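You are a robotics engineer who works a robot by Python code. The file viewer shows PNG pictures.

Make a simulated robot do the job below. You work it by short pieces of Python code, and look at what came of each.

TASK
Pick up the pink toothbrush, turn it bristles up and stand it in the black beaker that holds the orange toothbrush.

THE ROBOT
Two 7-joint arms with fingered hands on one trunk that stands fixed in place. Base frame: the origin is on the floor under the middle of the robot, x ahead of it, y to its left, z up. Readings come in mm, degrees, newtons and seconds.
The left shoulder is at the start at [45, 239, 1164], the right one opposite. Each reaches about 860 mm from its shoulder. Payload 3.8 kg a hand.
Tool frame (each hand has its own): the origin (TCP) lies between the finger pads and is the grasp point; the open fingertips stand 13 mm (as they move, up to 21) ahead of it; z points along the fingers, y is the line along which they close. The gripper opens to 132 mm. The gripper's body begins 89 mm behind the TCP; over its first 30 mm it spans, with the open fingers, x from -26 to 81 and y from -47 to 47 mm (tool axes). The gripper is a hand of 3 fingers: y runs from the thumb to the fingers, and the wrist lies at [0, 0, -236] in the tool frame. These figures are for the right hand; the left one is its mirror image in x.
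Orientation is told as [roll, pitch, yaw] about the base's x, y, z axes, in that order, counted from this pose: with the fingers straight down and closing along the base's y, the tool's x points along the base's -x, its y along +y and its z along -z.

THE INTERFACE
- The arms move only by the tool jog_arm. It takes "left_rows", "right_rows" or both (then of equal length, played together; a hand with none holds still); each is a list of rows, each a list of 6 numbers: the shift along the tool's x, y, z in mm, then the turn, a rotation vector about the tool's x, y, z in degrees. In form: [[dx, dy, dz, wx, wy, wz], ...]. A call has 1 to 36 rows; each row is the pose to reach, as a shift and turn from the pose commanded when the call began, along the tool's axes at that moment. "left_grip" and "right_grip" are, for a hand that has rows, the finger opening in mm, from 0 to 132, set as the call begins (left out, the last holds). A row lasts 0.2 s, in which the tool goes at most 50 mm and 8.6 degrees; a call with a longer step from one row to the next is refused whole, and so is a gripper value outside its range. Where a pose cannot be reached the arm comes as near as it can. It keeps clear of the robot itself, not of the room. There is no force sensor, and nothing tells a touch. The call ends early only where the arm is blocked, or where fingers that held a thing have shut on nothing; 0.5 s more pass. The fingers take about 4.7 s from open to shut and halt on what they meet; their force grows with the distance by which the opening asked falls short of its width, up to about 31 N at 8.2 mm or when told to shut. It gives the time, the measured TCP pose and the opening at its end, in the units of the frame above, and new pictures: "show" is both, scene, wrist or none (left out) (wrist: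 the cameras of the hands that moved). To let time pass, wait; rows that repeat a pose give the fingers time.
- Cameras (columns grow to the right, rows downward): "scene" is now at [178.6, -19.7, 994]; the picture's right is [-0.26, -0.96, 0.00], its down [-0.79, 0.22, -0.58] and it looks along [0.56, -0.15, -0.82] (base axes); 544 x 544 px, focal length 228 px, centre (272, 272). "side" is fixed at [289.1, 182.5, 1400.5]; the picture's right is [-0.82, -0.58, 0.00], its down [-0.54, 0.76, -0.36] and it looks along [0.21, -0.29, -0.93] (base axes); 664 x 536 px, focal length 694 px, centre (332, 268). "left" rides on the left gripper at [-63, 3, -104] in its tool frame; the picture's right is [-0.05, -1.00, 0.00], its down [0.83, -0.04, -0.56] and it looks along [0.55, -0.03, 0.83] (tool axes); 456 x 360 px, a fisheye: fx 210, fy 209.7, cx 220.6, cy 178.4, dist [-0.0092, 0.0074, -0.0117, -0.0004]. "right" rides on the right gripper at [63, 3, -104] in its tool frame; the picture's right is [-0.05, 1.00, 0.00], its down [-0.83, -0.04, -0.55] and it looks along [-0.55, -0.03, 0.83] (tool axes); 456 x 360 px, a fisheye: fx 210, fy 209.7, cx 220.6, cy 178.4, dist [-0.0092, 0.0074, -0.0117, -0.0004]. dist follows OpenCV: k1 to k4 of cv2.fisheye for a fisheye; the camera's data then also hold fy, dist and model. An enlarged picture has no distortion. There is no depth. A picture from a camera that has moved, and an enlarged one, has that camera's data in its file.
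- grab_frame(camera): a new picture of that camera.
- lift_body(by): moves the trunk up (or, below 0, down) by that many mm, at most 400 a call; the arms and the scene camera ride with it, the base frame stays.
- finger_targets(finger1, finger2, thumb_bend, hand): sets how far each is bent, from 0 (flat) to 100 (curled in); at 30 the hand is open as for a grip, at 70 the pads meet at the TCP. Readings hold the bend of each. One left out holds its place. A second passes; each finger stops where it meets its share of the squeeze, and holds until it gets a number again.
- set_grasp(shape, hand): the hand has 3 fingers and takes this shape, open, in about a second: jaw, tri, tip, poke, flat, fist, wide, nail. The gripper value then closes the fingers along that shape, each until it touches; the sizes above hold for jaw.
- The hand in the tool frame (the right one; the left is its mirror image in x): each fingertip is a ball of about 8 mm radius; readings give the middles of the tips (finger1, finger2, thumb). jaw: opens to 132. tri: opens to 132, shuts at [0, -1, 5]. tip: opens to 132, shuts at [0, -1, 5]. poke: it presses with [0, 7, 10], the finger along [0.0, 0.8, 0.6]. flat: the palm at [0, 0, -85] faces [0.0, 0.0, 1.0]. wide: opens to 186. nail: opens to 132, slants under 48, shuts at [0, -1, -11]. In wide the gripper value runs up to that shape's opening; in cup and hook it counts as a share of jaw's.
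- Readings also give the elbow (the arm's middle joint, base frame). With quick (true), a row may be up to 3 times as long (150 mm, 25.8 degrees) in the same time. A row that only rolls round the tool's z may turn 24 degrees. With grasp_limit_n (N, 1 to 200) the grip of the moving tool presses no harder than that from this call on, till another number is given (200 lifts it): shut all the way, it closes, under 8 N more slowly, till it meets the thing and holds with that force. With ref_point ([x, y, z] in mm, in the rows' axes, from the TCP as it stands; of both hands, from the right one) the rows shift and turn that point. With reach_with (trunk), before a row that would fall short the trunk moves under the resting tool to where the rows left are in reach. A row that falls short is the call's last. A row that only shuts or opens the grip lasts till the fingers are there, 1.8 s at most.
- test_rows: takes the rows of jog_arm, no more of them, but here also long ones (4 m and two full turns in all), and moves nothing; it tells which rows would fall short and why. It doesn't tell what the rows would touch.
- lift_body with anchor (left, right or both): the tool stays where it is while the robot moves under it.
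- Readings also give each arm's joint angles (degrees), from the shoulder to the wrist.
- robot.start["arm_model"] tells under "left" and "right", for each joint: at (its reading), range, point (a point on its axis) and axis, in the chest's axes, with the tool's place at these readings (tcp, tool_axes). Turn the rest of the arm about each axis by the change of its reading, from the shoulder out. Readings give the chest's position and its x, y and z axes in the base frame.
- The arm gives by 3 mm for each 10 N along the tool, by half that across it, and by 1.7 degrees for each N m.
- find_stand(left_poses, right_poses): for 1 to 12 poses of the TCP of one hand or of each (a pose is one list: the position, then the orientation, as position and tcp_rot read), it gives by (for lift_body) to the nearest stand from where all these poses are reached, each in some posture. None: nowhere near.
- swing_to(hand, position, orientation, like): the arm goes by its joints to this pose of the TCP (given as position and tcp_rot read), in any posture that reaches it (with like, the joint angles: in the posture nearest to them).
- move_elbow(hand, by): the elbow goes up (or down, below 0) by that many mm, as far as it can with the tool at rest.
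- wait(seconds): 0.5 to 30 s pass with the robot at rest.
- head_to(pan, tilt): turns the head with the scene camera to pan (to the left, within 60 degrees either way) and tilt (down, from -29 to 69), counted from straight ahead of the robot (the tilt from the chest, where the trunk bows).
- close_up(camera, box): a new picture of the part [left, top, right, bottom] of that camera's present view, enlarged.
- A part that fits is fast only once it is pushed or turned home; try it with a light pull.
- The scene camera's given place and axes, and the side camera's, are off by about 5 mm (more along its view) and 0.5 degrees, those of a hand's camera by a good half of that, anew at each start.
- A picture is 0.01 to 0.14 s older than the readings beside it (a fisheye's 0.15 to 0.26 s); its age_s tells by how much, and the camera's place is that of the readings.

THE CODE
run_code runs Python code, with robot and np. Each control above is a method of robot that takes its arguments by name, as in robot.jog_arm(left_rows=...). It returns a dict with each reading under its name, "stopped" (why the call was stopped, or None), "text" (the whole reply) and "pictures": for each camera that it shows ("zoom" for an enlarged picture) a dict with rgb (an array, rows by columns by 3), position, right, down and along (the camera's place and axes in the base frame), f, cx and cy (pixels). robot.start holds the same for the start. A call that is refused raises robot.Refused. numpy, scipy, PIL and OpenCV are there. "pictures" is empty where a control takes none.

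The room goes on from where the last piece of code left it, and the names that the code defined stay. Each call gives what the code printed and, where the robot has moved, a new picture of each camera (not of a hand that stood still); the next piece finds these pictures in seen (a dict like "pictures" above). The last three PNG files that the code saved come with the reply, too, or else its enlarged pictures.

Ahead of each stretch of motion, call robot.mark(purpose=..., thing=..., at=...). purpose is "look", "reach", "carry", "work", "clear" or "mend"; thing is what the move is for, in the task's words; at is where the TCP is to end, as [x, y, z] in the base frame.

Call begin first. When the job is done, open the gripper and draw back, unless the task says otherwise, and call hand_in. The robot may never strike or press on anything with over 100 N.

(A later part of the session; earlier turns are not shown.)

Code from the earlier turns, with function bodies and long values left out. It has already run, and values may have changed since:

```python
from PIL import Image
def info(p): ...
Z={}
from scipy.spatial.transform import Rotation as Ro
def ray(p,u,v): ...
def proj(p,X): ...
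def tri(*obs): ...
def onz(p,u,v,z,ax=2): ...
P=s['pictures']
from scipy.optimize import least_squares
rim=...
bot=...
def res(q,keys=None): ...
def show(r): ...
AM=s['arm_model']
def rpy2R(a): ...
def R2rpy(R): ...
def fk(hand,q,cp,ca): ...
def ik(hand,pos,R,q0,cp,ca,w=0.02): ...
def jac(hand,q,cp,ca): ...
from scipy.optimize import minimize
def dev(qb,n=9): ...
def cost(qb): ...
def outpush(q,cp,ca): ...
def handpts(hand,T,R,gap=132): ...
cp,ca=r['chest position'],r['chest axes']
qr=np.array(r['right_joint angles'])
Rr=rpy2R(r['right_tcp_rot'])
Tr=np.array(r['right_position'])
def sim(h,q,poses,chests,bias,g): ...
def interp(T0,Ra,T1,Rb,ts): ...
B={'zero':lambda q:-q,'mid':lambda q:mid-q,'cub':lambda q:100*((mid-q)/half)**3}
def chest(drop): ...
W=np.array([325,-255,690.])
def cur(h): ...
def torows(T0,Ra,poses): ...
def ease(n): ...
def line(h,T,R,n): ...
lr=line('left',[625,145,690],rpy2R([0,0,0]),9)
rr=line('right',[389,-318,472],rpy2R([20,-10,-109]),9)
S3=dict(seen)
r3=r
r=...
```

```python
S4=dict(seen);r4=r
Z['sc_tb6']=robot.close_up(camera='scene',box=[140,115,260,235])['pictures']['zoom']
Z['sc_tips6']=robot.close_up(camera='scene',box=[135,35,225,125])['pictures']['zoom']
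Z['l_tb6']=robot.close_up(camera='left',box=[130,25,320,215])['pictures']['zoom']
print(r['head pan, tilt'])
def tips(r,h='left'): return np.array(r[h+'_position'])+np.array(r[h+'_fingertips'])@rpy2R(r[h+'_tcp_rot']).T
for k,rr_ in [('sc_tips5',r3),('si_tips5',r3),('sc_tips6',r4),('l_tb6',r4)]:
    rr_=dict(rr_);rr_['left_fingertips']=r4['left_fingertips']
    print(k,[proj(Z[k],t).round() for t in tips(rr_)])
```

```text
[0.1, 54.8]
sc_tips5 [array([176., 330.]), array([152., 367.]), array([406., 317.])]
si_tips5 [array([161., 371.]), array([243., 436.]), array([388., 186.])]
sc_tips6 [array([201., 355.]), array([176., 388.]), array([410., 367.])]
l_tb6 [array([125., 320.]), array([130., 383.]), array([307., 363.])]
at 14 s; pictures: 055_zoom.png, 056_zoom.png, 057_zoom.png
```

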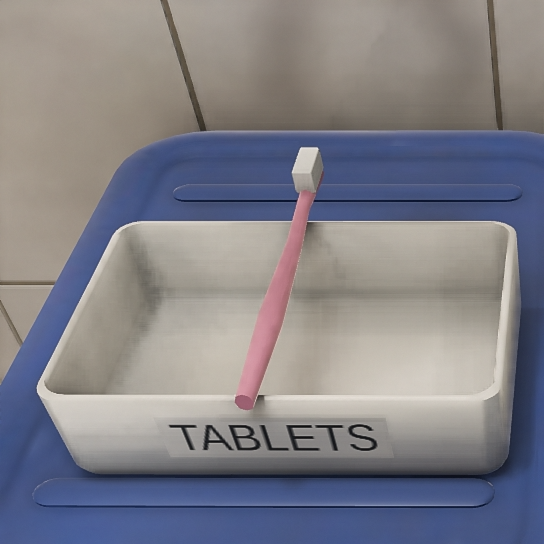

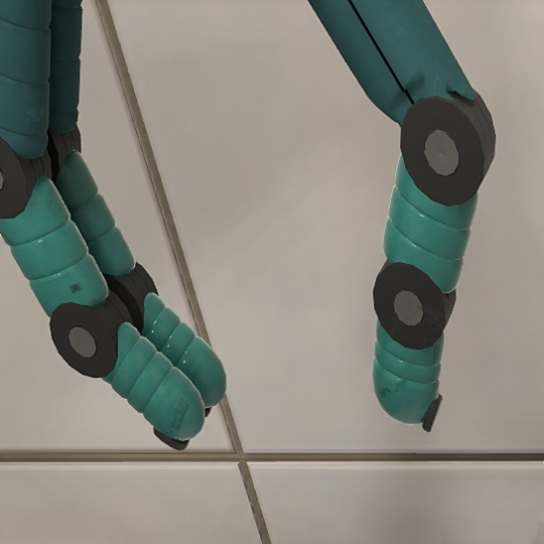

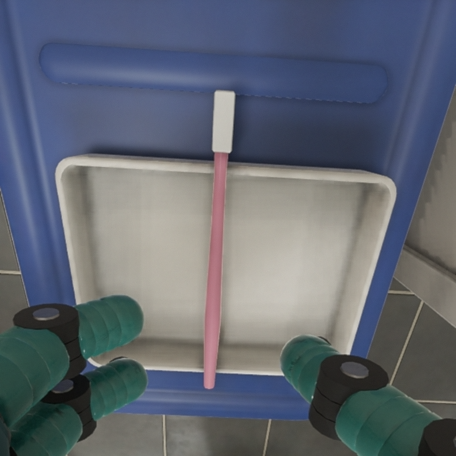

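```python
def camof(k): return {'sc':'scene','si':'side','l_':'left','r_':'right'}[k[:2]]
Z['sc_P']=P['scene'];Z['si_P']=P['side'];Z['sc_S3']=S3['scene'];Z['sc_S4']=S4['scene']
OBS={
'tail':[('sc_tb',247,373),('si_tb',436,347),('l_tb',199.5,366),('sc_tb4',259,397),('si_tb5',555,440),('l_tb5',212.5,406),('sc_tb6',244,402),('l_tb6',209,387)],
'bristle_far':[('sc_tb',225,140),('l_tb',220,82),('sc_tb4',238.5,86),('si_tb5',121,112),('l_tb5',228.5,85),('sc_tb6',309,148),('l_tb6',225,91)],
'bristle_near':[('sc_tb4',239.5,120),('si_tb5',176,156),('l_tb5',226,140),('sc_tb6',302,173),('l_tb6',222.5,152)],
'tFL':[('sc_tb',105,222),('si_tb',103,328),('l_tb',100,145),('sc_tb4',64,202),('si_tb5',38,407),('l_tb5',71,150),('sc_tb6',121,227),('l_tb6',62,161)],
'tFR':[('sc_tb',376,164),('si_tb',346,33),('l_tb',339,161),('sc_tb4',456,124),('l_tb5',392,168),('sc_tb6',511,225),('l_tb6',391,181)],
'tNR':[('sc_tb',402,320),('si_tb',541,167),('l_tb',309,358),('sc_tb4',487,331),('l_tb5',357,393),('sc_tb6',496,395)],
'tNL':[('sc_tb',105,390),('si_tb',300,486),('l_tb',101,347),('sc_tb4',50,424),('l_tb5',82,379),('sc_tb6',41,394)],
'otop':[('si_bk2',189,165),('sc_bk',251,172),('sc_bk3',165,83),('sc_bk4',191,49)],
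'shelfR':[('si_bk',571,248),('sc_sh3',327,401),('sc_S3',371,160)],
}
FIX=[]
t4=np.array(r4['left_position'])+np.array([[-12,30,5],[12,30,5],[0,-31.4,4]])@rpy2R(r4['left_tcp_rot']).T
for k,uvs in [('sc_tips6',[(197,380),(174,412),(406,392)]),('l_tb6',[(120,318),(125,381),(305,360)])]:
    for X,uv in zip(t4,uvs):FIX.append((k,X,uv))
t3=np.array(r3['left_position'])+np.array([[-12,26.3,4.3],[12,26.3,4.3],[0,-28.3,3.5]])@rpy2R(r3['left_tcp_rot']).T
for k,uvs in [('sc_tips5',[(200,350),(180,385),(387,340)]),('si_tips5',[(199,347),(276,407),(389,196)])]:
    for X,uv in zip(t3,uvs):FIX.append((k,X,uv))
rim['sc_bk3']=[(193,254),(205,228),(240,210),(285,205),(335,214),(372,234),(390,262),(375,291),(340,306),(295,310),(245,303),(208,282)]
rim['sc_bk4']=[(212,256),(228,239),(265,228),(305,227),(350,234),(380,249),(389,265),(370,285),(330,293),(285,293),(240,283)]
bot['sc_bk3']=[(175,488),(195,512),(230,526),(270,528),(305,519),(326,502)]
bot['sc_bk4']=[(194,497),(210,517),(245,529),(285,530),(315,521),(329,508)]
CN=['scene','side','left','right']
def corr(p,c):
    A=np.array([p['right'],p['down'],p['along']],float).T;u,_,vt=np.linalg.svd(A);A=u@vt
    q=dict(p);q['position']=p['position']+A@c[:3];A=A@Ro.from_rotvec(c[3:],degrees=True).as_matrix()
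    q['right'],q['down'],q['along']=A.T;return q
names=list(OBS)
def rres(p,uv,X):
    o,d=ray(p,*uv);e=(X-o)-d*((X-o)@d);return e
def bres(x):
    C={c:x[6*i:6*i+6] for i,c in enumerate(CN)};ZZ={k:corr(Z[k],C[camof(k)]) for k in Z if Z[k] is not None};o=[]
    for c in CN:o+=list(C[c]/(np.array([4,4,7,.4,.4,.4])*(1 if c in('scene','side') else .6)))
    cx,cy,zt,rt,zb,rb=x[24:30]
    for i,n in enumerate(names):
        for k,u,v in OBS[n]:o+=list(rres(ZZ[k],(u,v),x[30+3*i:33+3*i])/1.2)
    for k,X,uv in FIX:o+=list(rres(ZZ[k],uv,X)/(0.5 if k[0]=='l' else 1))
    for D,z,rr in[(rim,zt,rt),(bot,zb,rb)]:
        for k in D:
            for uv in D[k]:
                X=onz(ZZ[k],*uv,z);o.append((np.hypot(X[0]-cx,X[1]-cy)-rr)/2)
    return np.array(o)
x0=np.r_[np.zeros(24),[645,-268,668,37,568,33],np.concatenate([tri(*[(Z[k],u,v) for k,u,v in OBS[n]])[0] for n in names])]
f=least_squares(bres,x0,loss='soft_l1');x=f.x;CC={c:x[6*i:6*i+6] for i,c in enumerate(CN)}
print(CC,np.std(f.fun));print('beaker',x[24:30])
ZC={k:corr(Z[k],CC[camof(k)]) for k in Z}
for n in names:print(n,tri(*[(ZC[k],u,v) for k,u,v in OBS[n]]))
for k,X,uv in FIX:print(k,rres(ZC[k],uv,X))
print('floor',tri((ZC['sc_S4'],298,273),(ZC['si_P'],297,340),(ZC['sc_P'],262,328)))
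```

```text
{'scene': array([ 3.19, -5.32, -1.46, -0.02, -0.28,  0.  ]), 'side': array([-0.16,  3.1 , -2.27,  0.09, -0.27,  0.07]), 'left': array([ 0.87,  0.02,  2.  , -0.22,  0.03, -0.18]), 'right': array([ 0.73,  0.19, -2.69, -0.12,  0.03, -0.04])} 0.5348271626097367
beaker [ 651.74 -269.42  668.61   37.96  568.15   34.68]
tail (array([521.75, 145.64, 296.75]), array([0.6 , 0.92, 1.53, 0.59, 0.87, 0.48, 0.33, 1.28]))
bristle_far (array([703.24, 145.79, 309.13]), array([0.8 , 0.42, 0.27, 0.34, 0.9 , 0.62, 0.28]))
bristle_near (array([678.6 , 145.73, 309.83]), array([0.46, 1.11, 0.44, 0.4 , 0.71]))
tFL (array([667.47, 237.1 , 289.13]), array([1.06, 1.24, 0.46, 1.29, 1.52, 1.01, 1.91, 1.26]))
tFR (array([668.49,  44.05, 286.86]), array([1.38, 2.57, 0.82, 0.73, 2.  , 1.84, 0.23]))
tNR (array([535.2 ,  43.34, 289.43]), array([0.56, 1.63, 0.61, 0.49, 1.73, 0.17]))
tNL (array([534.42, 236.74, 292.36]), array([1.29, 1.48, 2.37, 0.61, 0.45, 1.57]))
otop (array([ 643.69, -208.29,  739.39]), array([0.38, 0.22, 0.23, 0.15]))
shelfR (array([ 574.44, -357.73,  569.89]), array([0.24, 0.78, 0.56]))
sc_tips6 [ 0.23 -0.39  0.26]
sc_tips6 [ 0.06 -0.13  0.02]
sc_tips6 [ 0.2  -0.53  0.2 ]
l_tb6 [ 0.13  0.15 -0.02]
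l_tb6 [ 0.18 -0.19 -0.18]
l_tb6 [-0.2  -0.14  0.16]
sc_tips5 [-0.73  2.08  0.36]
sc_tips5 [-0.94  2.28  0.12]
sc_tips5 [ 0.25 -1.58 -0.75]
si_tips5 [0.54 1.26 0.24]
si_tips5 [-0.09  0.95 -0.06]
si_tips5 [-0.41 -2.67  0.05]
floor (array([571.24, -77.59,  -0.39]), array([0.88, 1.36, 0.65]))
at 14 s; pictures: none, as the robot has not moved
```

```python
T0,Ra=cur('left');G=np.array([640,146.0,299.])
ts=ease(9);Rg=rpy2R([0,0,0])
poses=[]
for t in ts:
    a=min(1,t/0.7);poses.append((np.r_[T0[:2]+(G-T0)[:2]*a,T0[2]+(G-T0)[2]*t],interp(T0,Ra,G,Rg,[a])[0][1]))
lr=torows(T0,Ra,poses)
tt=robot.test_rows(left_rows=lr);print(tt['text'])
assert 'every row is in reach' in tt['text']
robot.mark(purpose='reach',thing='pink toothbrush',at=G.tolist())
r=robot.jog_arm(left_rows=lr,left_grip=32);show(r)
def cu(cam,box): return corr(robot.close_up(camera=cam,box=box)['pictures']['zoom'],CC[cam])
a=cu('scene',[155,120,255,220]);b=cu('left',[150,70,300,220])
print([proj(a,t) for t in tips(r)],proj(a,[640,145.7,294.5]),[proj(b,t) for t in tips(r)],proj(b,[640,145.7,294.5]),proj(b,[678.6,145.7,309.8]))
```

```text
every row is in reach
left fingertips at the last pose, as now bent (base frame): [[652.0, 175.0, 293.0], [628.0, 175.0, 293.0], [640.0, 113.0, 294.0]]
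stopped None
time 15.7
left_position [639.3, 146.2, 296.6]
left_tcp_rot [0.1, 0.2, 0.0]
left_finger_gap 32.8
left_fingertips [[-12.0, 22.3, 4.7], [11.2, 22.9, 5.0], [-0.3, -25.0, 4.6]]
left_joint angles [98.8, 46.6, -61.9, 74.6, -114.3, 79.9, -40.7]
left_elbow [433.4, 348.6, 601.0]
right_position [389.0, -318.8, 212.1]
right_tcp_rot [20.5, -10.0, -108.9]
right_joint angles [22.2, -3.0, 11.6, 120.9, -15.4, -76.9, 11.6]
right_elbow [27.9, -222.3, 433.4]
trunk travel left (down, up) [-60.0, 422.0]
chest position [118.9, 0.0, 755.6]
chest axes [[0.6869, 0.0, -0.7268], [0.0, 1.0, 0.0], [0.7268, 0.0, 0.6869]]
[array([223.04, 259.37]), array([210.17, 292.25]), array([334.84, 275.19])] [272.58 268.71] [array([102.15, 253.84]), array([105.63, 342.24]), array([313.96, 311.2 ])] [206.32 310.37] [216.16 154.52]
at 16 s; pictures: scene, left, side, 060_zoom.png, 061_zoom.png
```

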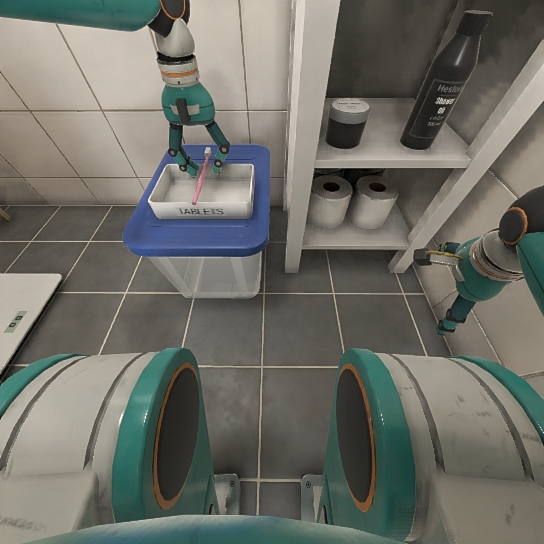

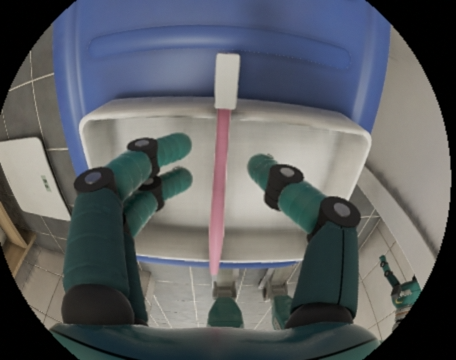

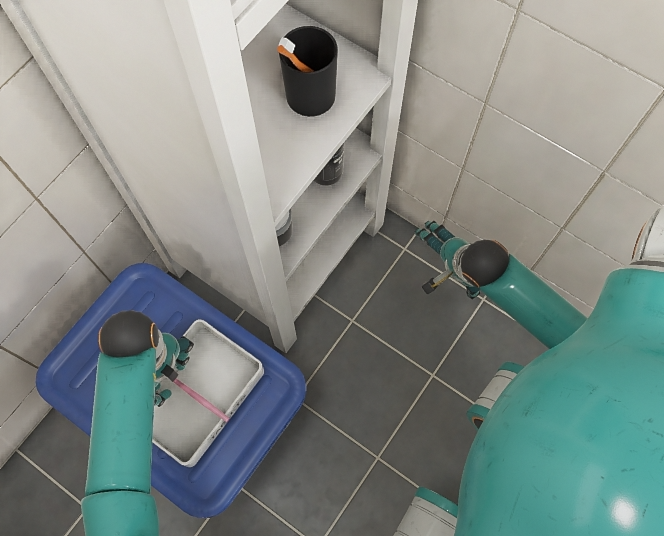

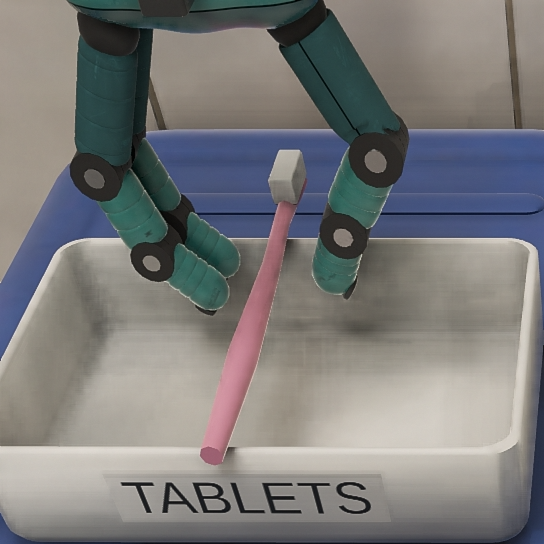

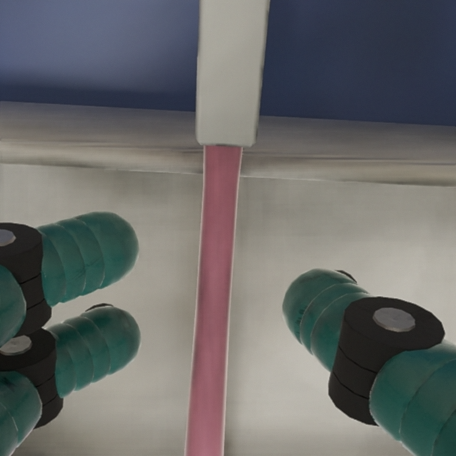

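```python
L=corr(seen['left'],CC['left'])
print(tri((a,281,181),(b,226,141)),tri((a,212,455),(L,214,275)),tri((a,291,151),(L,229,54)))
print('bristle base',onz(a,284,202,678.6,0))
for uv in [(278,238),(268,275),(258,310),(245,355),(230,400)]: print(onz(a,*uv,145.4,1))
print(tips(r))
```

```text
(array([680.32, 144.98, 308.81]), array([0.77, 0.77])) (array([521.73, 144.85, 296.39]), array([0.64, 0.64])) (array([703.79, 144.78, 309.32]), array([0.65, 0.65]))
bristle base [678.6  146.1  300.95]
[656.09 145.4  298.18]
[631.35 145.4  296.97]
[608.52 145.4  296.28]
[580.68 145.4  295.53]
[552.74 145.4  296.16]
[[651.28 168.51 291.9 ]
 [628.08 169.11 291.68]
 [639.58 121.21 291.96]]
at 16 s; pictures: none, as the robot has not moved
```

```python
row=[-1.5,-0.4,-3.8,0,0,0]
r=robot.jog_arm(left_rows=[row,row],left_grip=0,grasp_limit_n=10);show(r)
a=cu('scene',[155,120,255,220]);b=cu('left',[150,70,300,220])
print(tips(r))
```

```text
stopped None
time 16.5
left_position [642.5, 146.0, 301.4]
left_tcp_rot [0.1, 0.1, 0.0]
left_finger_gap 18.3
left_fingertips [[-12.1, 16.0, 4.8], [12.4, 15.5, 4.9], [-0.3, -18.0, 3.8]]
left_joint angles [99.1, 46.8, -61.8, 74.9, -114.1, 80.2, -40.7]
left_elbow [431.7, 347.6, 601.2]
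right_position [388.9, -318.8, 212.1]
right_tcp_rot [20.5, -10.0, -108.9]
right_joint angles [22.2, -3.0, 11.6, 120.9, -15.4, -76.9, 11.6]
right_elbow [27.9, -222.3, 433.4]
trunk travel left (down, up) [-60.0, 422.0]
chest position [118.9, 0.0, 755.6]
chest axes [[0.6869, 0.0, -0.7267], [0.0, 1.0, 0.0], [0.7267, 0.0, 0.6869]]
[[654.59 162.01 296.61]
 [630.09 161.51 296.55]
 [642.79 128.01 297.57]]
at 17 s; pictures: scene, left, side, 064_zoom.png, 065_zoom.png
```

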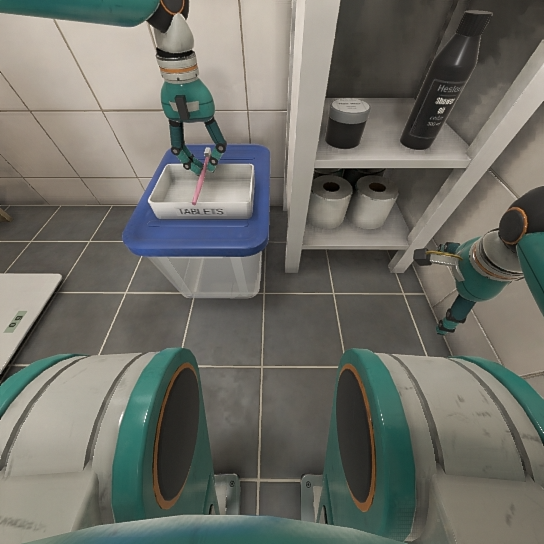

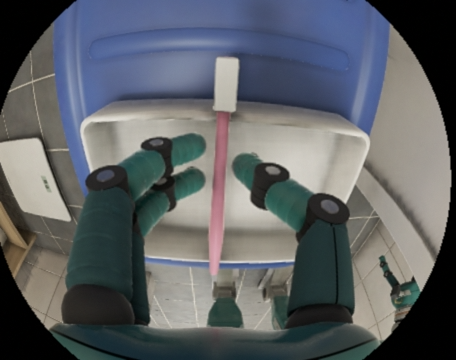

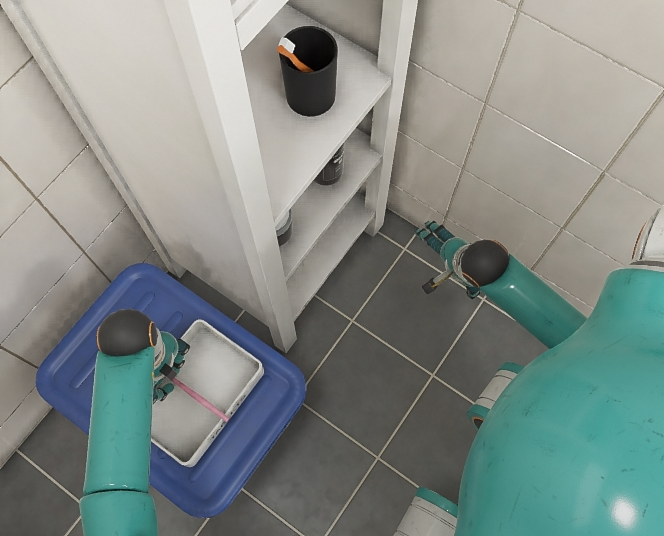

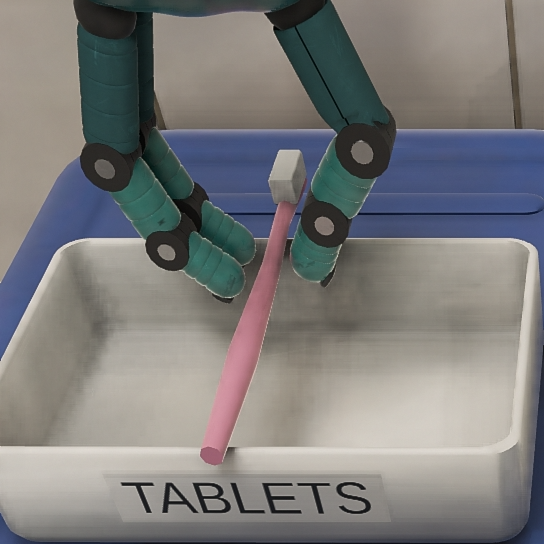

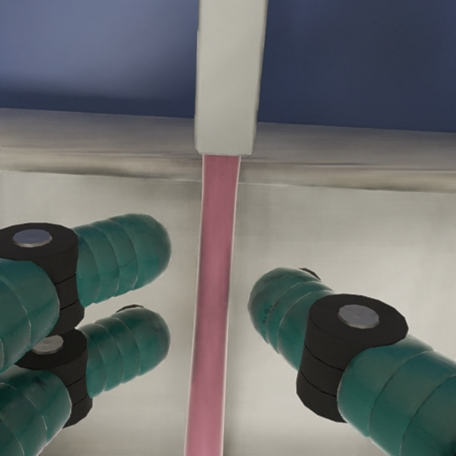

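```python
r=robot.wait(seconds=0.5);show(r);print(r['left_bend'])
a=cu('scene',[155,120,255,220]);b=cu('left',[150,70,300,220])
print(tips(r))
```

```text
stopped None
time 17.3
left_position [642.5, 146.0, 301.4]
left_tcp_rot [0.1, 0.1, 0.0]
left_finger_gap 7.9
left_fingertips [[-12.3, 10.8, 5.3], [11.6, 11.3, 5.1], [0.4, -11.9, 4.1]]
left_joint angles [99.1, 46.8, -61.8, 74.9, -114.1, 80.2, -40.7]
left_elbow [431.7, 347.6, 601.2]
right_position [388.9, -318.8, 212.0]
right_tcp_rot [20.5, -10.0, -108.9]
right_joint angles [22.2, -3.0, 11.6, 120.9, -15.4, -76.9, 11.6]
right_elbow [27.9, -222.3, 433.4]
trunk travel left (down, up) [-60.0, 422.0]
chest position [118.9, 0.0, 755.6]
chest axes [[0.6869, 0.0, -0.7268], [0.0, 1.0, 0.0], [0.7268, 0.0, 0.6869]]
[68.0, 68.0, 67.0]
[[654.79 156.81 296.1 ]
 [630.89 157.31 296.34]
 [642.09 134.11 297.28]]
at 17 s; pictures: scene, side, 068_zoom.png, 069_zoom.png
```

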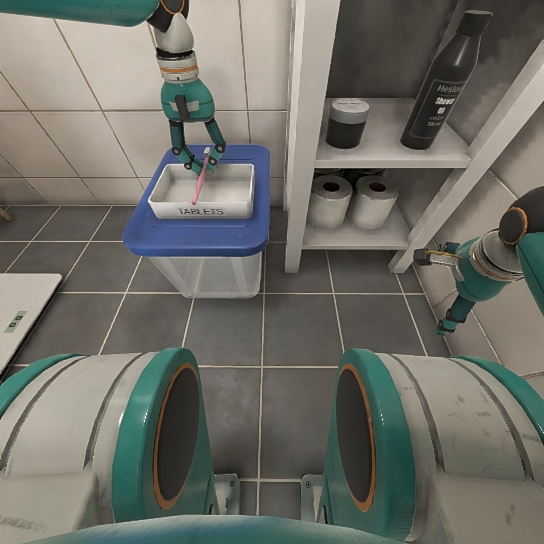

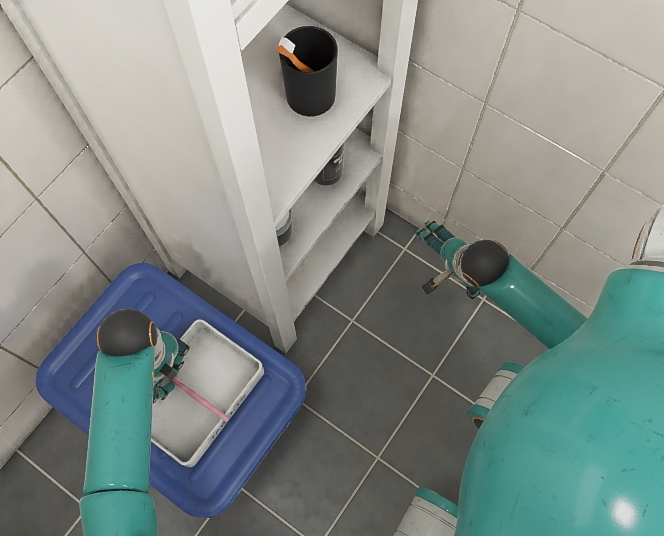

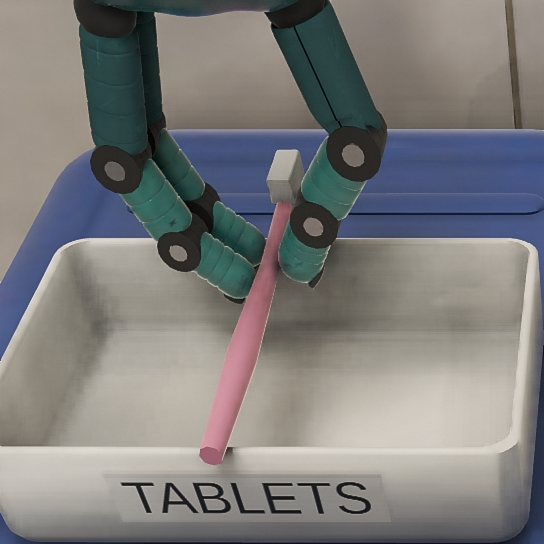

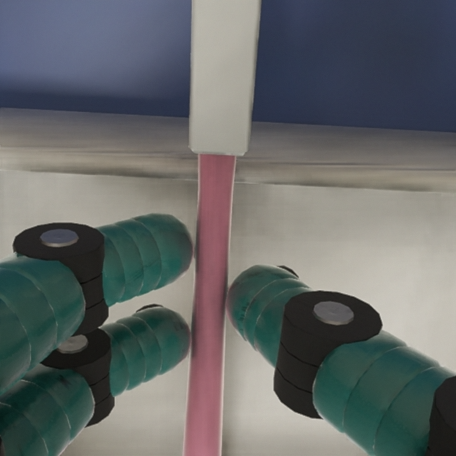

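```python
Tg,Rg=cur('left')
for nm,uv,xx in [('f distal',(178,253),621),('f mid',(115,171),619),('f base',(108,40),619),('f base2',(112,10),619),('t distal',(313,227),632),('t mid',(352,154),630),('t base',(292,25),630)]:
    print(nm,Rg.T@(onz(a,*uv,xx,0)-Tg))
def plane(p,uv1,uv2):
    o,d1=ray(p,*uv1);_,d2=ray(p,*uv2);n=np.cross(d1,d2);n/=np.linalg.norm(n);return n,n@o
pl=[plane(ZC['si_bk2'],(283,246),(322,272)),plane(ZC['sc_bk4'],(241,238),(254,280)),plane(ZC['sc_bk3'],(224,250),(243,292)),plane(ZC['r_bk'],(267,245),(256,210))]
for z in [680,668,640,610,577]:
    A=np.array([p[0][:2] for p in pl]);bb=np.array([p[1]-p[0][2]*z for p in pl]);print(z,np.linalg.lstsq(A,bb,rcond=None)[0])
print('mid',tri((ZC['si_bk2'],283,245),(ZC['sc_bk'],305,305),(ZC['r_bk'],267,245),(ZC['sc_bk4'],240,232),(ZC['sc_bk3'],222,243)))
print('neck',tri((ZC['si_bk2'],243,203),(ZC['sc_bk'],281,230),(ZC['r_bk'],283,308),(ZC['sc_bk4'],223,146),(ZC['sc_bk3'],198,162)))
print('bristle low',tri((ZC['si_bk2'],259,149),(ZC['sc_bk'],305,203),(ZC['sc_bk4'],246,101),(ZC['sc_bk3'],226,126)))
print('bristle top',tri((ZC['si_bk2'],225,119),(ZC['sc_bk'],284,152),(ZC['sc_bk4'],226,29),(ZC['sc_bk3'],201,61)))
for k,uv in [('sc_sh3',(328,398)),('sc_sh3',(455,5)),('sc_sh3',(488,5)),('sc_sh3',(525,5)),('sc_sh3',(76,5)),('sc_sh3',(118,420)),('si_bk',(571,248)),('si_bk',(608,2)),('si_bk',(655,2))]: print(k,uv,onz(ZC[k],*uv,573,0))
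print('post back inner at shelf',tri((ZC['si_bk'],528,217),(ZC['sc_sh3'],322,384),(ZC['sc_bk4'],473,527),(ZC['sc_bk3'],496,513)))
print('shelf right edge',onz(ZC['sc_bk4'],368,378,569),onz(ZC['si_bk'],400,103,569),onz(ZC['si_bk'],525,175,569))
w=cu('side',[280,40,330,90]);w2=cu('scene',[130,0,260,130])
```

```text
f distal [ 21.52  28.11 -10.58]
f mid [ 23.57  40.53 -42.46]
f base [ 23.65  28.   -85.26]
f base2 [ 23.66  23.58 -94.13]
t distal [ 10.53 -22.41 -14.68]
t mid [ 12.57 -42.98 -43.  ]
t base [ 12.65 -30.93 -85.31]
680 [ 642.48 -237.27]
668 [ 641.21 -243.68]
640 [ 638.26 -258.64]
610 [ 635.09 -274.68]
577 [ 631.61 -292.31]
mid (array([ 639.03, -235.39,  683.29]), array([0.33, 1.29, 1.84, 1.4 , 1.51]))
neck (array([ 640.74, -222.56,  713.61]), array([0.99, 1.8 , 0.34, 1.88, 0.57]))
bristle low (array([ 640.67, -230.85,  724.78]), array([0.54, 0.64, 0.3 , 0.03]))
bristle top (array([ 642.05, -220.25,  745.17]), array([0.41, 0.75, 0.87, 0.68]))
sc_sh3 (328, 398) [ 573.   -356.67  575.04]
sc_sh3 (455, 5) [ 573.   -339.84  906.48]
sc_sh3 (488, 5) [ 573.   -366.64  905.76]
sc_sh3 (525, 5) [ 573.   -397.68  904.93]
sc_sh3 (76, 5) [573.   -80.63 913.41]
sc_sh3 (118, 420) [573.   -80.11 602.19]
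si_bk (571, 248) [ 573.   -354.77  574.71]
si_bk (608, 2) [ 573.   -360.68  724.15]
si_bk (655, 2) [ 573.   -401.88  686.82]
post back inner at shelf (array([ 602.19, -363.57,  567.75]), array([1.54, 5.33, 3.55, 0.37]))
shelf right edge [ 759.85 -379.89  569.  ] [ 685.45 -380.04  569.  ] [ 614.66 -379.84  569.  ]
at 17 s; pictures: 071_zoom.png, 072_zoom.png
```

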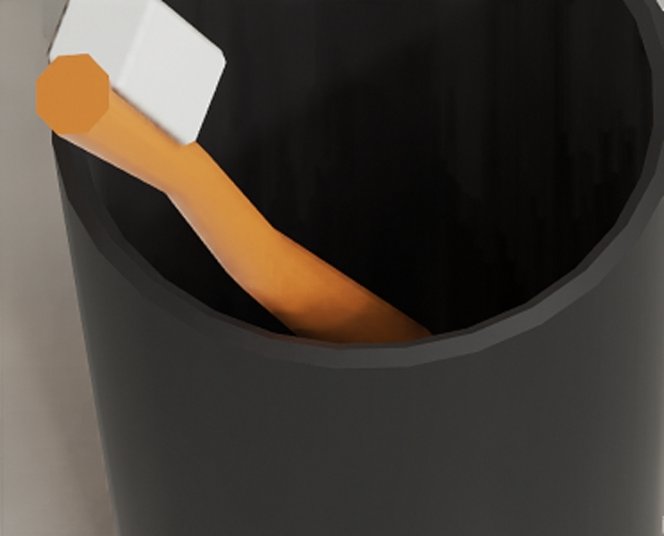

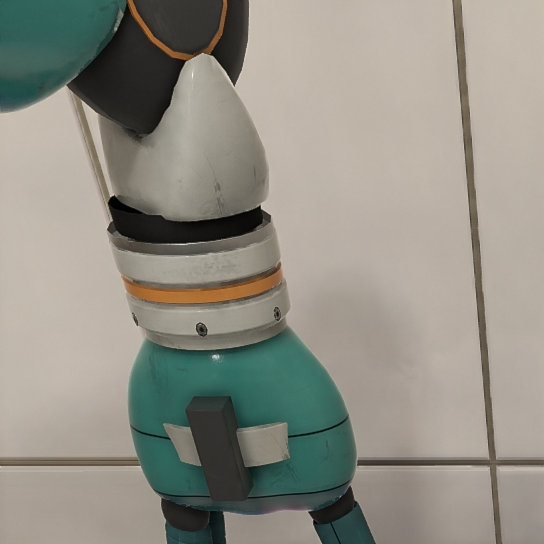

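```python
def chain(pts,n=6):
    pts=np.array(pts,float);return np.vstack([np.linspace(pts[i],pts[i+1],n) for i in range(len(pts)-1)])
def fingers(o=0):
    F=[chain([[sx,11+o,5,8.5],[sx,28+.75*o,-11,10],[sx,41+.5*o,-43,12.5],[sx,27,-88,12]]) for sx in(-12,12)]
    F.append(chain([[0,-12-o,4,8.5],[0,-22.5-.75*o,-15,11],[0,-43-.5*o,-43,13],[0,-30,-88,12]]));return np.vstack(F)
BODY=np.array([[0,20,-110,30],[0,-20,-110,30],[0,0,-135,48],[0,0,-180,40],[0,0,-236,50],[-63,3,-110,25],[45,0,-135,25]],float)
ORANGE=np.vstack([chain([[637,-291,577,5.5],[638,-262,633,7],[639.5,-235.4,683,4.5],[640.7,-222.6,713.6,4],[643.7,-208.3,739.4,4.5]],10),chain([[645,-226,723,6.5],[647,-215,743,6.5]])])
tailT=np.array([121,0,5.]);headT=np.array([-61,0,4.])
def brush(): 
    u=(headT-tailT)/182;return chain([np.r_[tailT,5.5],np.r_[tailT+u*60,7],np.r_[tailT+u*125,4.5],np.r_[headT,5]],12)
BK=np.array([651.7,-269.4]);ZR=668.6
def W_(S,T,R): return np.c_[T+S[:,:3]@R.T,S[:,3]]
def dd(A,B_): return (np.linalg.norm(A[:,None,:3]-B_[None,:,:3],axis=2)-A[:,None,3]-B_[None,:,3]).min()
def dbeak(A):
    rad=np.linalg.norm(A[:,:2]-BK,axis=1);z=np.clip(A[:,2],568,ZR);rw=33+3.3*(z-568)/100
    return (np.hypot(rad-rw,A[:,2]-z)-A[:,3]-np.where(A[:,2]<ZR,1.7,0.3)).min()
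def dbox(A,lo,hi): return (np.linalg.norm(A[:,:3]-np.clip(A[:,:3],lo,hi),axis=1)-A[:,3]).min()
BOX={'rpost':([570,-400,0],[604,-362,1800]),'lside':([570,-81,0],[880,-45,1800]),'rside':([570,-400,0],[880,-380,1800]),'rail':([570,-400,915],[880,-45,960]),'shelf':([572,-400,550],[880,-45,570]),'wall':([-1000,-600,0],[1000,-445,2000])}
def clear(T,R,o=0):
    H=W_(np.vstack([fingers(o),BODY]),T,R);Bq=W_(brush(),T,R)
    return dict(h_or=dd(H,ORANGE),h_bk=dbeak(H),h_f=min(dbox(H,*v) for v in BOX.values()),b_or=dd(Bq,ORANGE),b_bk=dbeak(Bq),b_f=min(dbox(Bq,*v) for v in BOX.values()))
def placepose(p,zt=577):
    tx,ty,lx,ly,yaw=p
    R=Ro.from_rotvec([-ly,lx,0],degrees=True).as_matrix()@rpy2R([0,-90,yaw])
    return np.array([tx,ty,zt])-R@tailT,R
def score(p,full=False):
    T,R=placepose(p);m={}
    for h in [0,15,30,45,60,80,105]:
        for k,v in clear(T-R[:,0]*h,R).items():m[k]=min(m.get(k,99),v)
    for bk in [0,20,40]:
        for k,v in clear(T-R[:,2]*bk,R,8).items():
            if k[0]=='h':m[k]=min(m[k],v)
    if full:return {k:round(v,1) for k,v in m.items()}
    v=np.array([m['h_or'],m['h_bk']*1.5,m['h_f']*.8,m['b_or'],m['b_bk']]);return np.log(np.exp(-v/2).sum())*2
for yaw in [0,-8,-15,-22]:
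    o=minimize(lambda p:score(np.r_[p,yaw]),[660,-272,0,-10],method='Nelder-Mead',options={'maxfev':250,'initial_simplex':np.array([660,-272,0,-10])+np.vstack([np.zeros(4),np.diag([5,5,3,3])])})
    p=np.r_[o.x,yaw];T,R=placepose(p);print(p,T,score(p,True))
    q,err=ik('left',T,R,[110,-5,-70,50,-10,50,-70],r['chest position'],r['chest axes']);print(q,err,fk('left',q,r['chest position'],r['chest axes'])[0][[3,5]])
```

```text
[ 656.   -283.56    1.32   -3.95    0.  ] [ 653.78 -291.9   697.8 ] {'h_or': np.float64(5.1), 'h_bk': np.float64(8.5), 'h_f': np.float64(8.9), 'b_or': np.float64(7.4), 'b_bk': np.float64(6.3), 'b_f': np.float64(1.5)}
[ 170.    -19.02 -132.99   51.18 -117.57   74.69   28.36] 0.028704229246718505 [[ 328.56  -38.62  834.71]
 [ 417.49 -292.08  703.28]]
[ 660.11 -279.68   -8.72   -6.23   -8.  ] [ 636.9  -292.03  695.22] {'h_or': np.float64(5.7), 'h_bk': np.float64(4.6), 'h_f': np.float64(9.6), 'b_or': np.float64(6.7), 'b_bk': np.float64(6.8), 'b_f': np.float64(1.5)}
[ 155.     -6.62 -112.04   65.76   20.3   -89.84 -157.02] 0.015976389195387675 [[ 397.06    8.49  799.98]
 [ 405.26 -257.44  663.43]]
[ 664.46 -271.84  -13.04  -11.09  -15.  ] [ 632.6  -293.55  691.8 ] {'h_or': np.float64(5.2), 'h_bk': np.float64(4.5), 'h_f': np.float64(9.9), 'b_or': np.float64(6.2), 'b_bk': np.float64(5.8), 'b_f': np.float64(1.5)}
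[ 160.85   -5.2  -120.8    73.67   21.66  -85.5  -152.56] 0.01579706918769736 [[ 394.06   12.43  828.82]
 [ 408.8  -228.57  652.37]]
[ 662.64 -272.37  -12.57  -11.66  -22.  ] [ 631.92 -294.7   691.99] {'h_or': np.float64(3.9), 'h_bk': np.float64(5.6), 'h_f': np.float64(14.5), 'b_or': np.float64(5.4), 'b_bk': np.float64(4.1), 'b_f': np.float64(1.5)}
[ 167.25   -3.52 -126.44   80.29   23.21  -78.23 -145.34] 0.015663444383132816 [[ 386.62   17.49  862.13]
 [ 416.02 -203.18  662.44]]
at 17 s; pictures: none, as the robot has not moved
```

```python
from scipy.interpolate import PchipInterpolator,CubicSpline
cp,ca=r['chest position'],r['chest axes']
pp=[663,-273,-11,-10.5,-14]
print(score(pp,True))
Tp,Rp=placepose(pp);Tup=Tp-Rp[:,0]*116
print(Tp,Tup,Tup+Rp@tailT)
def Rof(pitch,yaw,k): return Ro.from_rotvec(np.array([-pp[3],pp[2],0])*k,degrees=True).as_matrix()@rpy2R([0,pitch,yaw])
def mkpath(WP):
    WP=np.array(WP,float);f=PchipInterpolator(WP[:,0],WP[:,1:])
    return [(v[:3],Rof(*v[3:])) for v in f(np.arange(1,WP[-1,0]+1))]
WP=[[0,*Tg,0,0,0],[1,Tg[0],146,305,0,0,0],[4,638,146,355,0,0,0],[10,595,120,520,-30,-16,0],[16,522,0,680,-62,-38,0],[21,520,-140,775,-84,-38,0.2],[26,562,-270,808,-90,-26,0.7],[30,*Tup,-90,pp[4],1]]
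poses=mkpath(WP);lr=torows(Tg,Rg,poses)
def steps(T0,R0_,poses):
    ps=[(T0,R0_)]+poses
    return np.array([[np.linalg.norm(b[0]-a[0]),np.degrees(Ro.from_matrix(a[1].T@b[1]).magnitude())] for a,b in zip(ps,ps[1:])])
print(steps(Tg,Rg,poses).T.round(1))
o=sim('left',r['left_joint angles'],poses,[(cp,ca)]*len(poses),B['mid'],0.05)
for i,(q,pts,err) in enumerate(o):
    if i%2: 
        c=clear(*poses[i]);print(i,q.round(),pts[3].round(),pts[5].round(),round(err,1),[int(v) for v in c.values()])
print(robot.test_rows(left_rows=lr+torows(Tg,Rg,[(Tp-Rp[:,0]*h,Rp) for h in [80,40,0]]))['text'])
```

```text
{'h_or': np.float64(4.9), 'h_bk': np.float64(5.2), 'h_f': np.float64(7.2), 'b_or': np.float64(6.7), 'b_bk': np.float64(6.2), 'b_f': np.float64(1.5)}
[ 635.26 -293.64  693.06] [ 613.25 -314.65  805.  ] [ 640.99 -294.01  688.94]
[[ 3.6 10.9 18.5 20.9 22.8 26.9 29.8 31.4 31.6 30.4 31.7 35.9 38.4 38.8
  37.2 34.  33.8 35.7 35.8 34.1 30.8 30.1 31.6 30.9 27.7 22.  18.4 17.9
  17.  16. ]
 [ 0.1  0.   0.   0.   1.7  4.5  6.3  7.4  7.5  6.7  6.5  7.2  7.4  7.
   6.1  5.1  5.1  5.3  5.1  4.3  3.   2.4  3.2  3.8  3.8  3.4  3.   3.2
   3.3  3.4]]
1 [ 101.   48.  -63.   77. -112.   81.  -40.] [435. 354. 612.] [642. 146. 552.] 0.0 [346, 331, 135, 500, 454, 184]
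3 [ 104.   52.  -64.   82. -109.   84.  -37.] [439. 365. 633.] [638. 146. 591.] 0.1 [329, 330, 135, 481, 433, 184]
5 [ 106.   57.  -63.   95. -110.   85.  -32.] [436. 389. 658.] [606. 143. 639.] 0.2 [313, 328, 131, 452, 404, 179]
7 [ 107.   64.  -61.  113. -117.   84.  -27.] [424. 419. 682.] [543. 144. 687.] 0.2 [316, 325, 124, 404, 365, 163]
9 [ 107.   70.  -58.  127. -123.   83.  -24.] [410. 442. 699.] [482. 153. 725.] 0.1 [317, 317, 116, 357, 335, 144]
11 [ 108.   72.  -53.  139. -127.   82.  -24.] [403. 451. 710.] [428. 157. 755.] 0.1 [301, 308, 106, 300, 303, 112]
13 [ 100.   61.  -35.  144. -131.   89.  -33.] [415. 420. 657.] [393. 149. 781.] 9.1 [277, 283, 81, 243, 264, 66]
15 [  93.   31.  -20.  144. -146.  107.  -53.] [422. 289. 555.] [375. 122. 799.] 17.2 [228, 245, 49, 202, 237, 28]
17 [  95.   21.  -27.  144. -164.  105.  -56.] [422. 226. 548.] [348.  81. 799.] 6.4 [179, 207, 27, 171, 214, 27]
19 [ 124.   40.  -58.  140. -164.   92.  -18.] [485. 276. 715.] [336.  32. 800.] 3.2 [141, 178, 30, 144, 169, 51]
21 [ 152.   38.  -84.  131. -164.   87.    7.] [476. 231. 853.] [334. -27. 801.] 1.9 [111, 153, 50, 113, 123, 77]
23 [ 160.   26.  -91.  117. -164.   88.   11.] [457. 161. 884.] [ 340. -100.  799.] 0.3 [92, 135, 84, 78, 70, 56]
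25 [ 161.   16.  -93.  101. -164.   89.    9.] [440. 107. 879.] [ 351. -165.  793.] 0.1 [85, 127, 71, 50, 33, 43]
27 [ 161.    8.  -94.   88. -164.   88.    7.] [424.  68. 866.] [ 366. -214.  784.] 0.1 [81, 123, 37, 41, 16, 42]
29 [ 161.    1.  -97.   73. -164.   87.    5.] [407.  34. 848.] [ 387. -254.  772.] 0.2 [75, 118, 5, 43, 16, 30]
left hand would fall short: row 14, 15, 16, 17, 18, 19, 20 (row 14: joint 4, 6 at its end (1 is at the shoulder); short by 21.0 mm and 4.0 degrees; another posture of the arm reaches the last pose; with reach_with the robot looks for a place from which the rows are in reach)
left fingertips at the last pose, as now bent (base frame): [[638.0, -286.0, 709.0], [643.0, -282.0, 686.0], [634.0, -306.0, 692.0]]
at 17 s; pictures: scene, side
```

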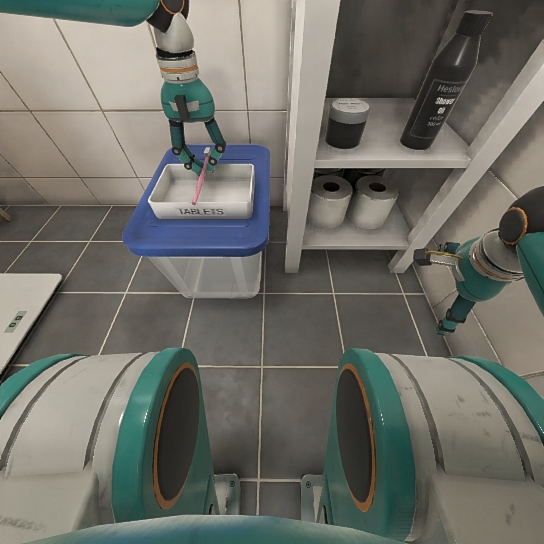

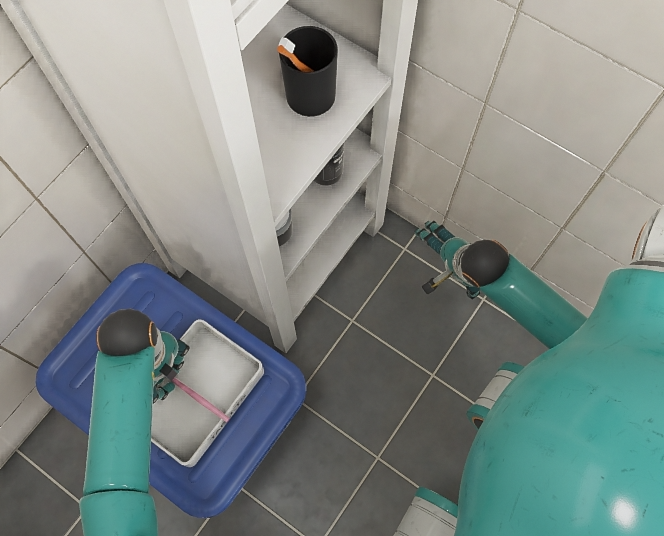

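```python
loL,hiL=np.array(AM['left']['range']).T
def best_margin(T,R,c,q0=[160,0,-100,73,-150,85,5]):
    def f(q):
        pts,Rq=fk('left',q,*c)
        m=np.minimum(q-loL,hiL-q)
        return np.r_[pts[-1]-T,Ro.from_matrix(Rq@R.T).as_rotvec()*300,0.5*np.exp(-m/10)]
    o=least_squares(f,q0,bounds=(loL,hiL));return o.x.round(),round(np.minimum(o.x-loL,hiL-o.x).min(),1),round(np.linalg.norm(o.fun[:6]),1)
def chest(drop):
    D=[0,39,141,276,406];b=np.radians(np.interp(drop,D,[13.7,20.9,31.3,39.45,46.6]));x=np.interp(drop,D,[4.8,25.3,51.5,80.2,118.9])
    return [x,0,1161.8-drop],[[np.cos(b),0,-np.sin(b)],[0,1,0],[np.sin(b),0,np.cos(b)]]
for d in [406,346]:
    for nm,T in [('up',Tup),('down',Tp),('back',Tp-Rp[:,2]*100+[0,0,30])]: print(d,nm,best_margin(T,Rp,chest(d)))
WP=[[0,*Tg,0,0,0],[1,Tg[0],146,305,0,0,0],[4,636,145,355,0,0,0],[10,560,90,470,-28,-14,0],[16,505,-50,575,-58,-34,0.1],[22,520,-190,705,-82,-34,0.5],[27,560,-280,795,-90,-24,0.85],[31,*Tup,-90,pp[4],1]]
poses=mkpath(WP);lr=torows(Tg,Rg,poses)
print(steps(Tg,Rg,poses).T.round(1))
o=sim('left',r['left_joint angles'],poses,[(cp,ca)]*len(poses),B['mid'],0.05)
for i,(q,pts,err) in enumerate(o):
    if i%2==0: 
        c=clear(*poses[i]);print(i,q.round(),pts[3].round(),pts[5].round(),round(err,1),[int(v) for v in c.values()],(poses[i][0]+poses[i][1]@tailT).round())
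print(robot.test_rows(left_rows=lr+torows(Tg,Rg,[(Tp-Rp[:,0]*h,Rp) for h in [80,40,0]]))['text'])
```

```text
406 up (array([ 165.,    0., -102.,   73., -158.,   85.,   10.]), np.float64(4.8), np.float64(0.0))
406 down (array([ 162.,   -6., -121.,   73., -155.,   84.,   28.]), np.float64(7.9), np.float64(0.0))
406 back (array([ 164.,   -3., -110.,   92., -156.,  103.,   25.]), np.float64(6.1), np.float64(0.0))
346 up (array([ 162.,   -5., -113.,   69., -154.,   82.,   21.]), np.float64(8.4), np.float64(0.0))
346 down (array([ 154.,  -13., -131.,   64., -153.,   80.,   35.]), np.float64(10.3), np.float64(0.0))
346 back (array([ 160.,   -9., -120.,   86., -153.,   99.,   35.]), np.float64(10.5), np.float64(0.0))
[[ 3.6 11.4 19.1 19.9 19.6 23.2 26.1 27.7 27.6 26.1 26.7 30.  32.2 33.
  32.5 31.1 31.3 32.7 33.3 33.  31.8 29.8 29.9 31.1 29.5 25.3 19.  16.1
  16.4 16.4 16.3]
 [ 0.1  0.   0.   0.   1.5  4.1  5.8  6.8  6.9  6.2  6.   6.7  6.9  6.6
   5.8  4.9  4.7  4.9  4.8  4.5  4.   3.2  2.8  3.2  3.4  3.3  2.7  2.4
   2.5  2.6  2.7]]
0 [ 100.   47.  -63.   75. -113.   80.  -40.] [433. 350. 605.] [643. 146. 541.] 0.0 [351, 331, 135, 506, 460, 184] [522. 146. 300.]
2 [ 102.   50.  -63.   80. -111.   82.  -38.] [437. 360. 623.] [639. 146. 572.] 0.1 [337, 330, 134, 490, 443, 183] [518. 146. 330.]
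4 [ 105.   54.  -64.   88. -109.   85.  -34.] [438. 375. 642.] [624. 142. 610.] 0.1 [320, 326, 131, 469, 420, 181] [509. 144. 365.]
6 [ 105.   59.  -64.  106. -115.   85.  -25.] [430. 399. 658.] [561. 131. 645.] 0.2 [307, 322, 116, 428, 381, 161] [486. 137. 385.]
8 [ 105.   62.  -63.  123. -126.   86.  -17.] [423. 413. 664.] [484. 121. 670.] 0.2 [317, 310, 98, 377, 336, 132] [465. 124. 400.]
10 [ 105.   62.  -63.  135. -136.   88.  -13.] [424. 410. 662.] [426. 112. 686.] 0.1 [299, 294, 88, 328, 295, 97] [454. 103. 418.]
12 [ 105.   57.  -64.  142. -147.   91.  -14.] [434. 389. 651.] [378.  98. 693.] 0.1 [275, 273, 69, 271, 249, 46] [449.  65. 435.]
14 [ 105.   49.  -64.  144. -158.   93.  -17.] [444. 349. 628.] [348.  74. 697.] 2.0 [255, 232, 43, 217, 207, 24] [452.  13. 456.]
16 [ 119.   44.  -77.  142. -164.   94.   -6.] [476. 300. 684.] [330.  41. 705.] 2.5 [205, 193, 41, 172, 171, 36] [466. -42. 485.]
18 [ 147.   36.  -98.  137. -164.   92.   17.] [485. 226. 815.] [320.  -1. 713.] 1.8 [155, 152, 43, 133, 143, 65] [488. -98. 523.]
20 [ 158.   28. -103.  130. -164.   92.   24.] [464. 174. 871.] [320. -42. 723.] 0.5 [115, 120, 60, 113, 124, 54] [ 511. -150.  565.]
22 [ 161.   23. -101.  122. -164.   90.   21.] [453. 147. 885.] [326. -83. 742.] 0.1 [94, 99, 79, 102, 93, 48] [ 532. -194.  606.]
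24 [ 162.   18.  -97.  110. -164.   91.   15.] [443. 117. 883.] [ 334. -135.  763.] 0.1 [85, 105, 96, 70, 56, 76] [ 558. -234.  651.]
26 [ 162.   12.  -95.   98. -164.   91.   10.] [431.  86. 876.] [ 346. -182.  775.] 0.1 [84, 116, 61, 48, 26, 57] [ 584. -263.  677.]
28 [ 161.    7.  -95.   86. -164.   89.    7.] [420.  60. 864.] [ 363. -220.  776.] 0.1 [81, 118, 34, 40, 12, 44] [ 610. -282.  685.]
30 [ 161.    1.  -97.   73. -164.   87.    5.] [407.  34. 848.] [ 387. -254.  772.] 0.1 [75, 118, 5, 43, 16, 30] [ 641. -294.  689.]
every row is in reach
left fingertips at the last pose, as now bent (base frame): [[638.0, -286.0, 709.0], [643.0, -282.0, 686.0], [634.0, -306.0, 692.0]]
at 17 s; pictures: scene, side
```

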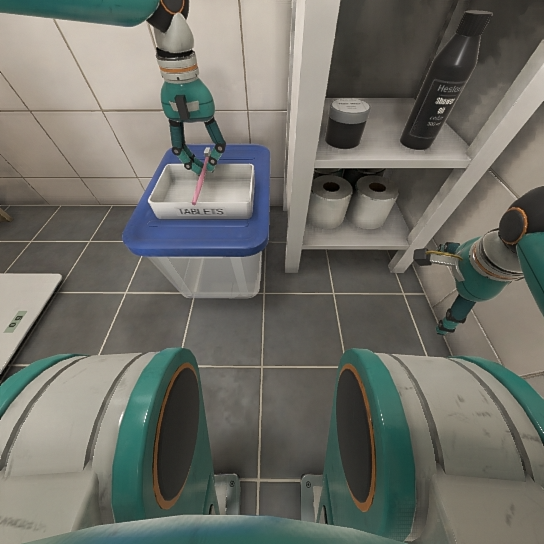

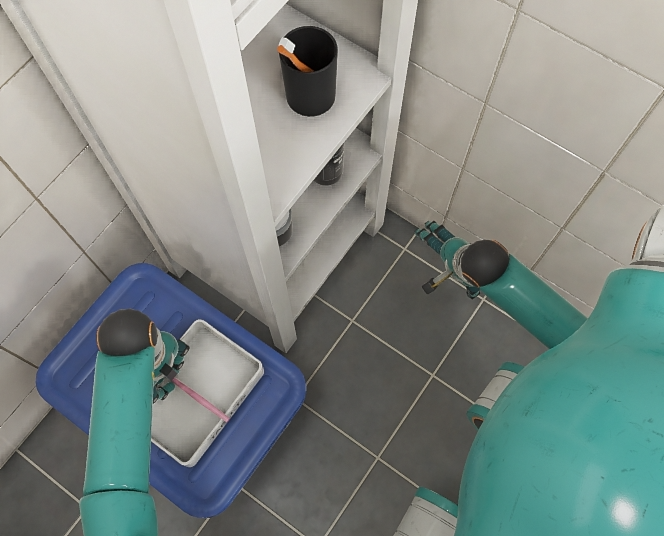

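```python
robot.mark(purpose='carry',thing='pink toothbrush',at=Tp.round().tolist())
r=robot.jog_arm(left_rows=[[0,0,-2,0,0,0],[0,0,-10,0,0,0],[1,0,-26,0,0,0],[3,0,-44,0,0,0],[5,0,-55,0,0,0]]);show(r)
a=cu('scene',[155,95,255,195]);b=cu('left',[150,70,300,220])
```

```text
stopped None
time 18.7
left_position [636.2, 146.9, 356.5]
left_tcp_rot [0.1, 0.1, 0.0]
left_finger_gap 8.4
left_fingertips [[-12.3, 10.8, 5.3], [11.6, 11.3, 5.1], [0.3, -11.6, 2.8]]
left_joint angles [101.7, 50.9, -59.8, 82.9, -111.3, 86.0, -37.1]
left_elbow [434.7, 364.8, 623.5]
right_position [388.9, -318.8, 212.0]
right_tcp_rot [20.5, -10.0, -108.9]
right_joint angles [22.2, -3.0, 11.6, 120.9, -15.4, -76.9, 11.6]
right_elbow [27.9, -222.3, 433.4]
trunk travel left (down, up) [-60.0, 422.0]
chest position [118.9, 0.0, 755.6]
chest axes [[0.6869, 0.0, -0.7268], [0.0, 1.0, 0.0], [0.7268, 0.0, 0.6869]]
at 19 s; pictures: scene, left, side, 078_zoom.png, 079_zoom.png
```

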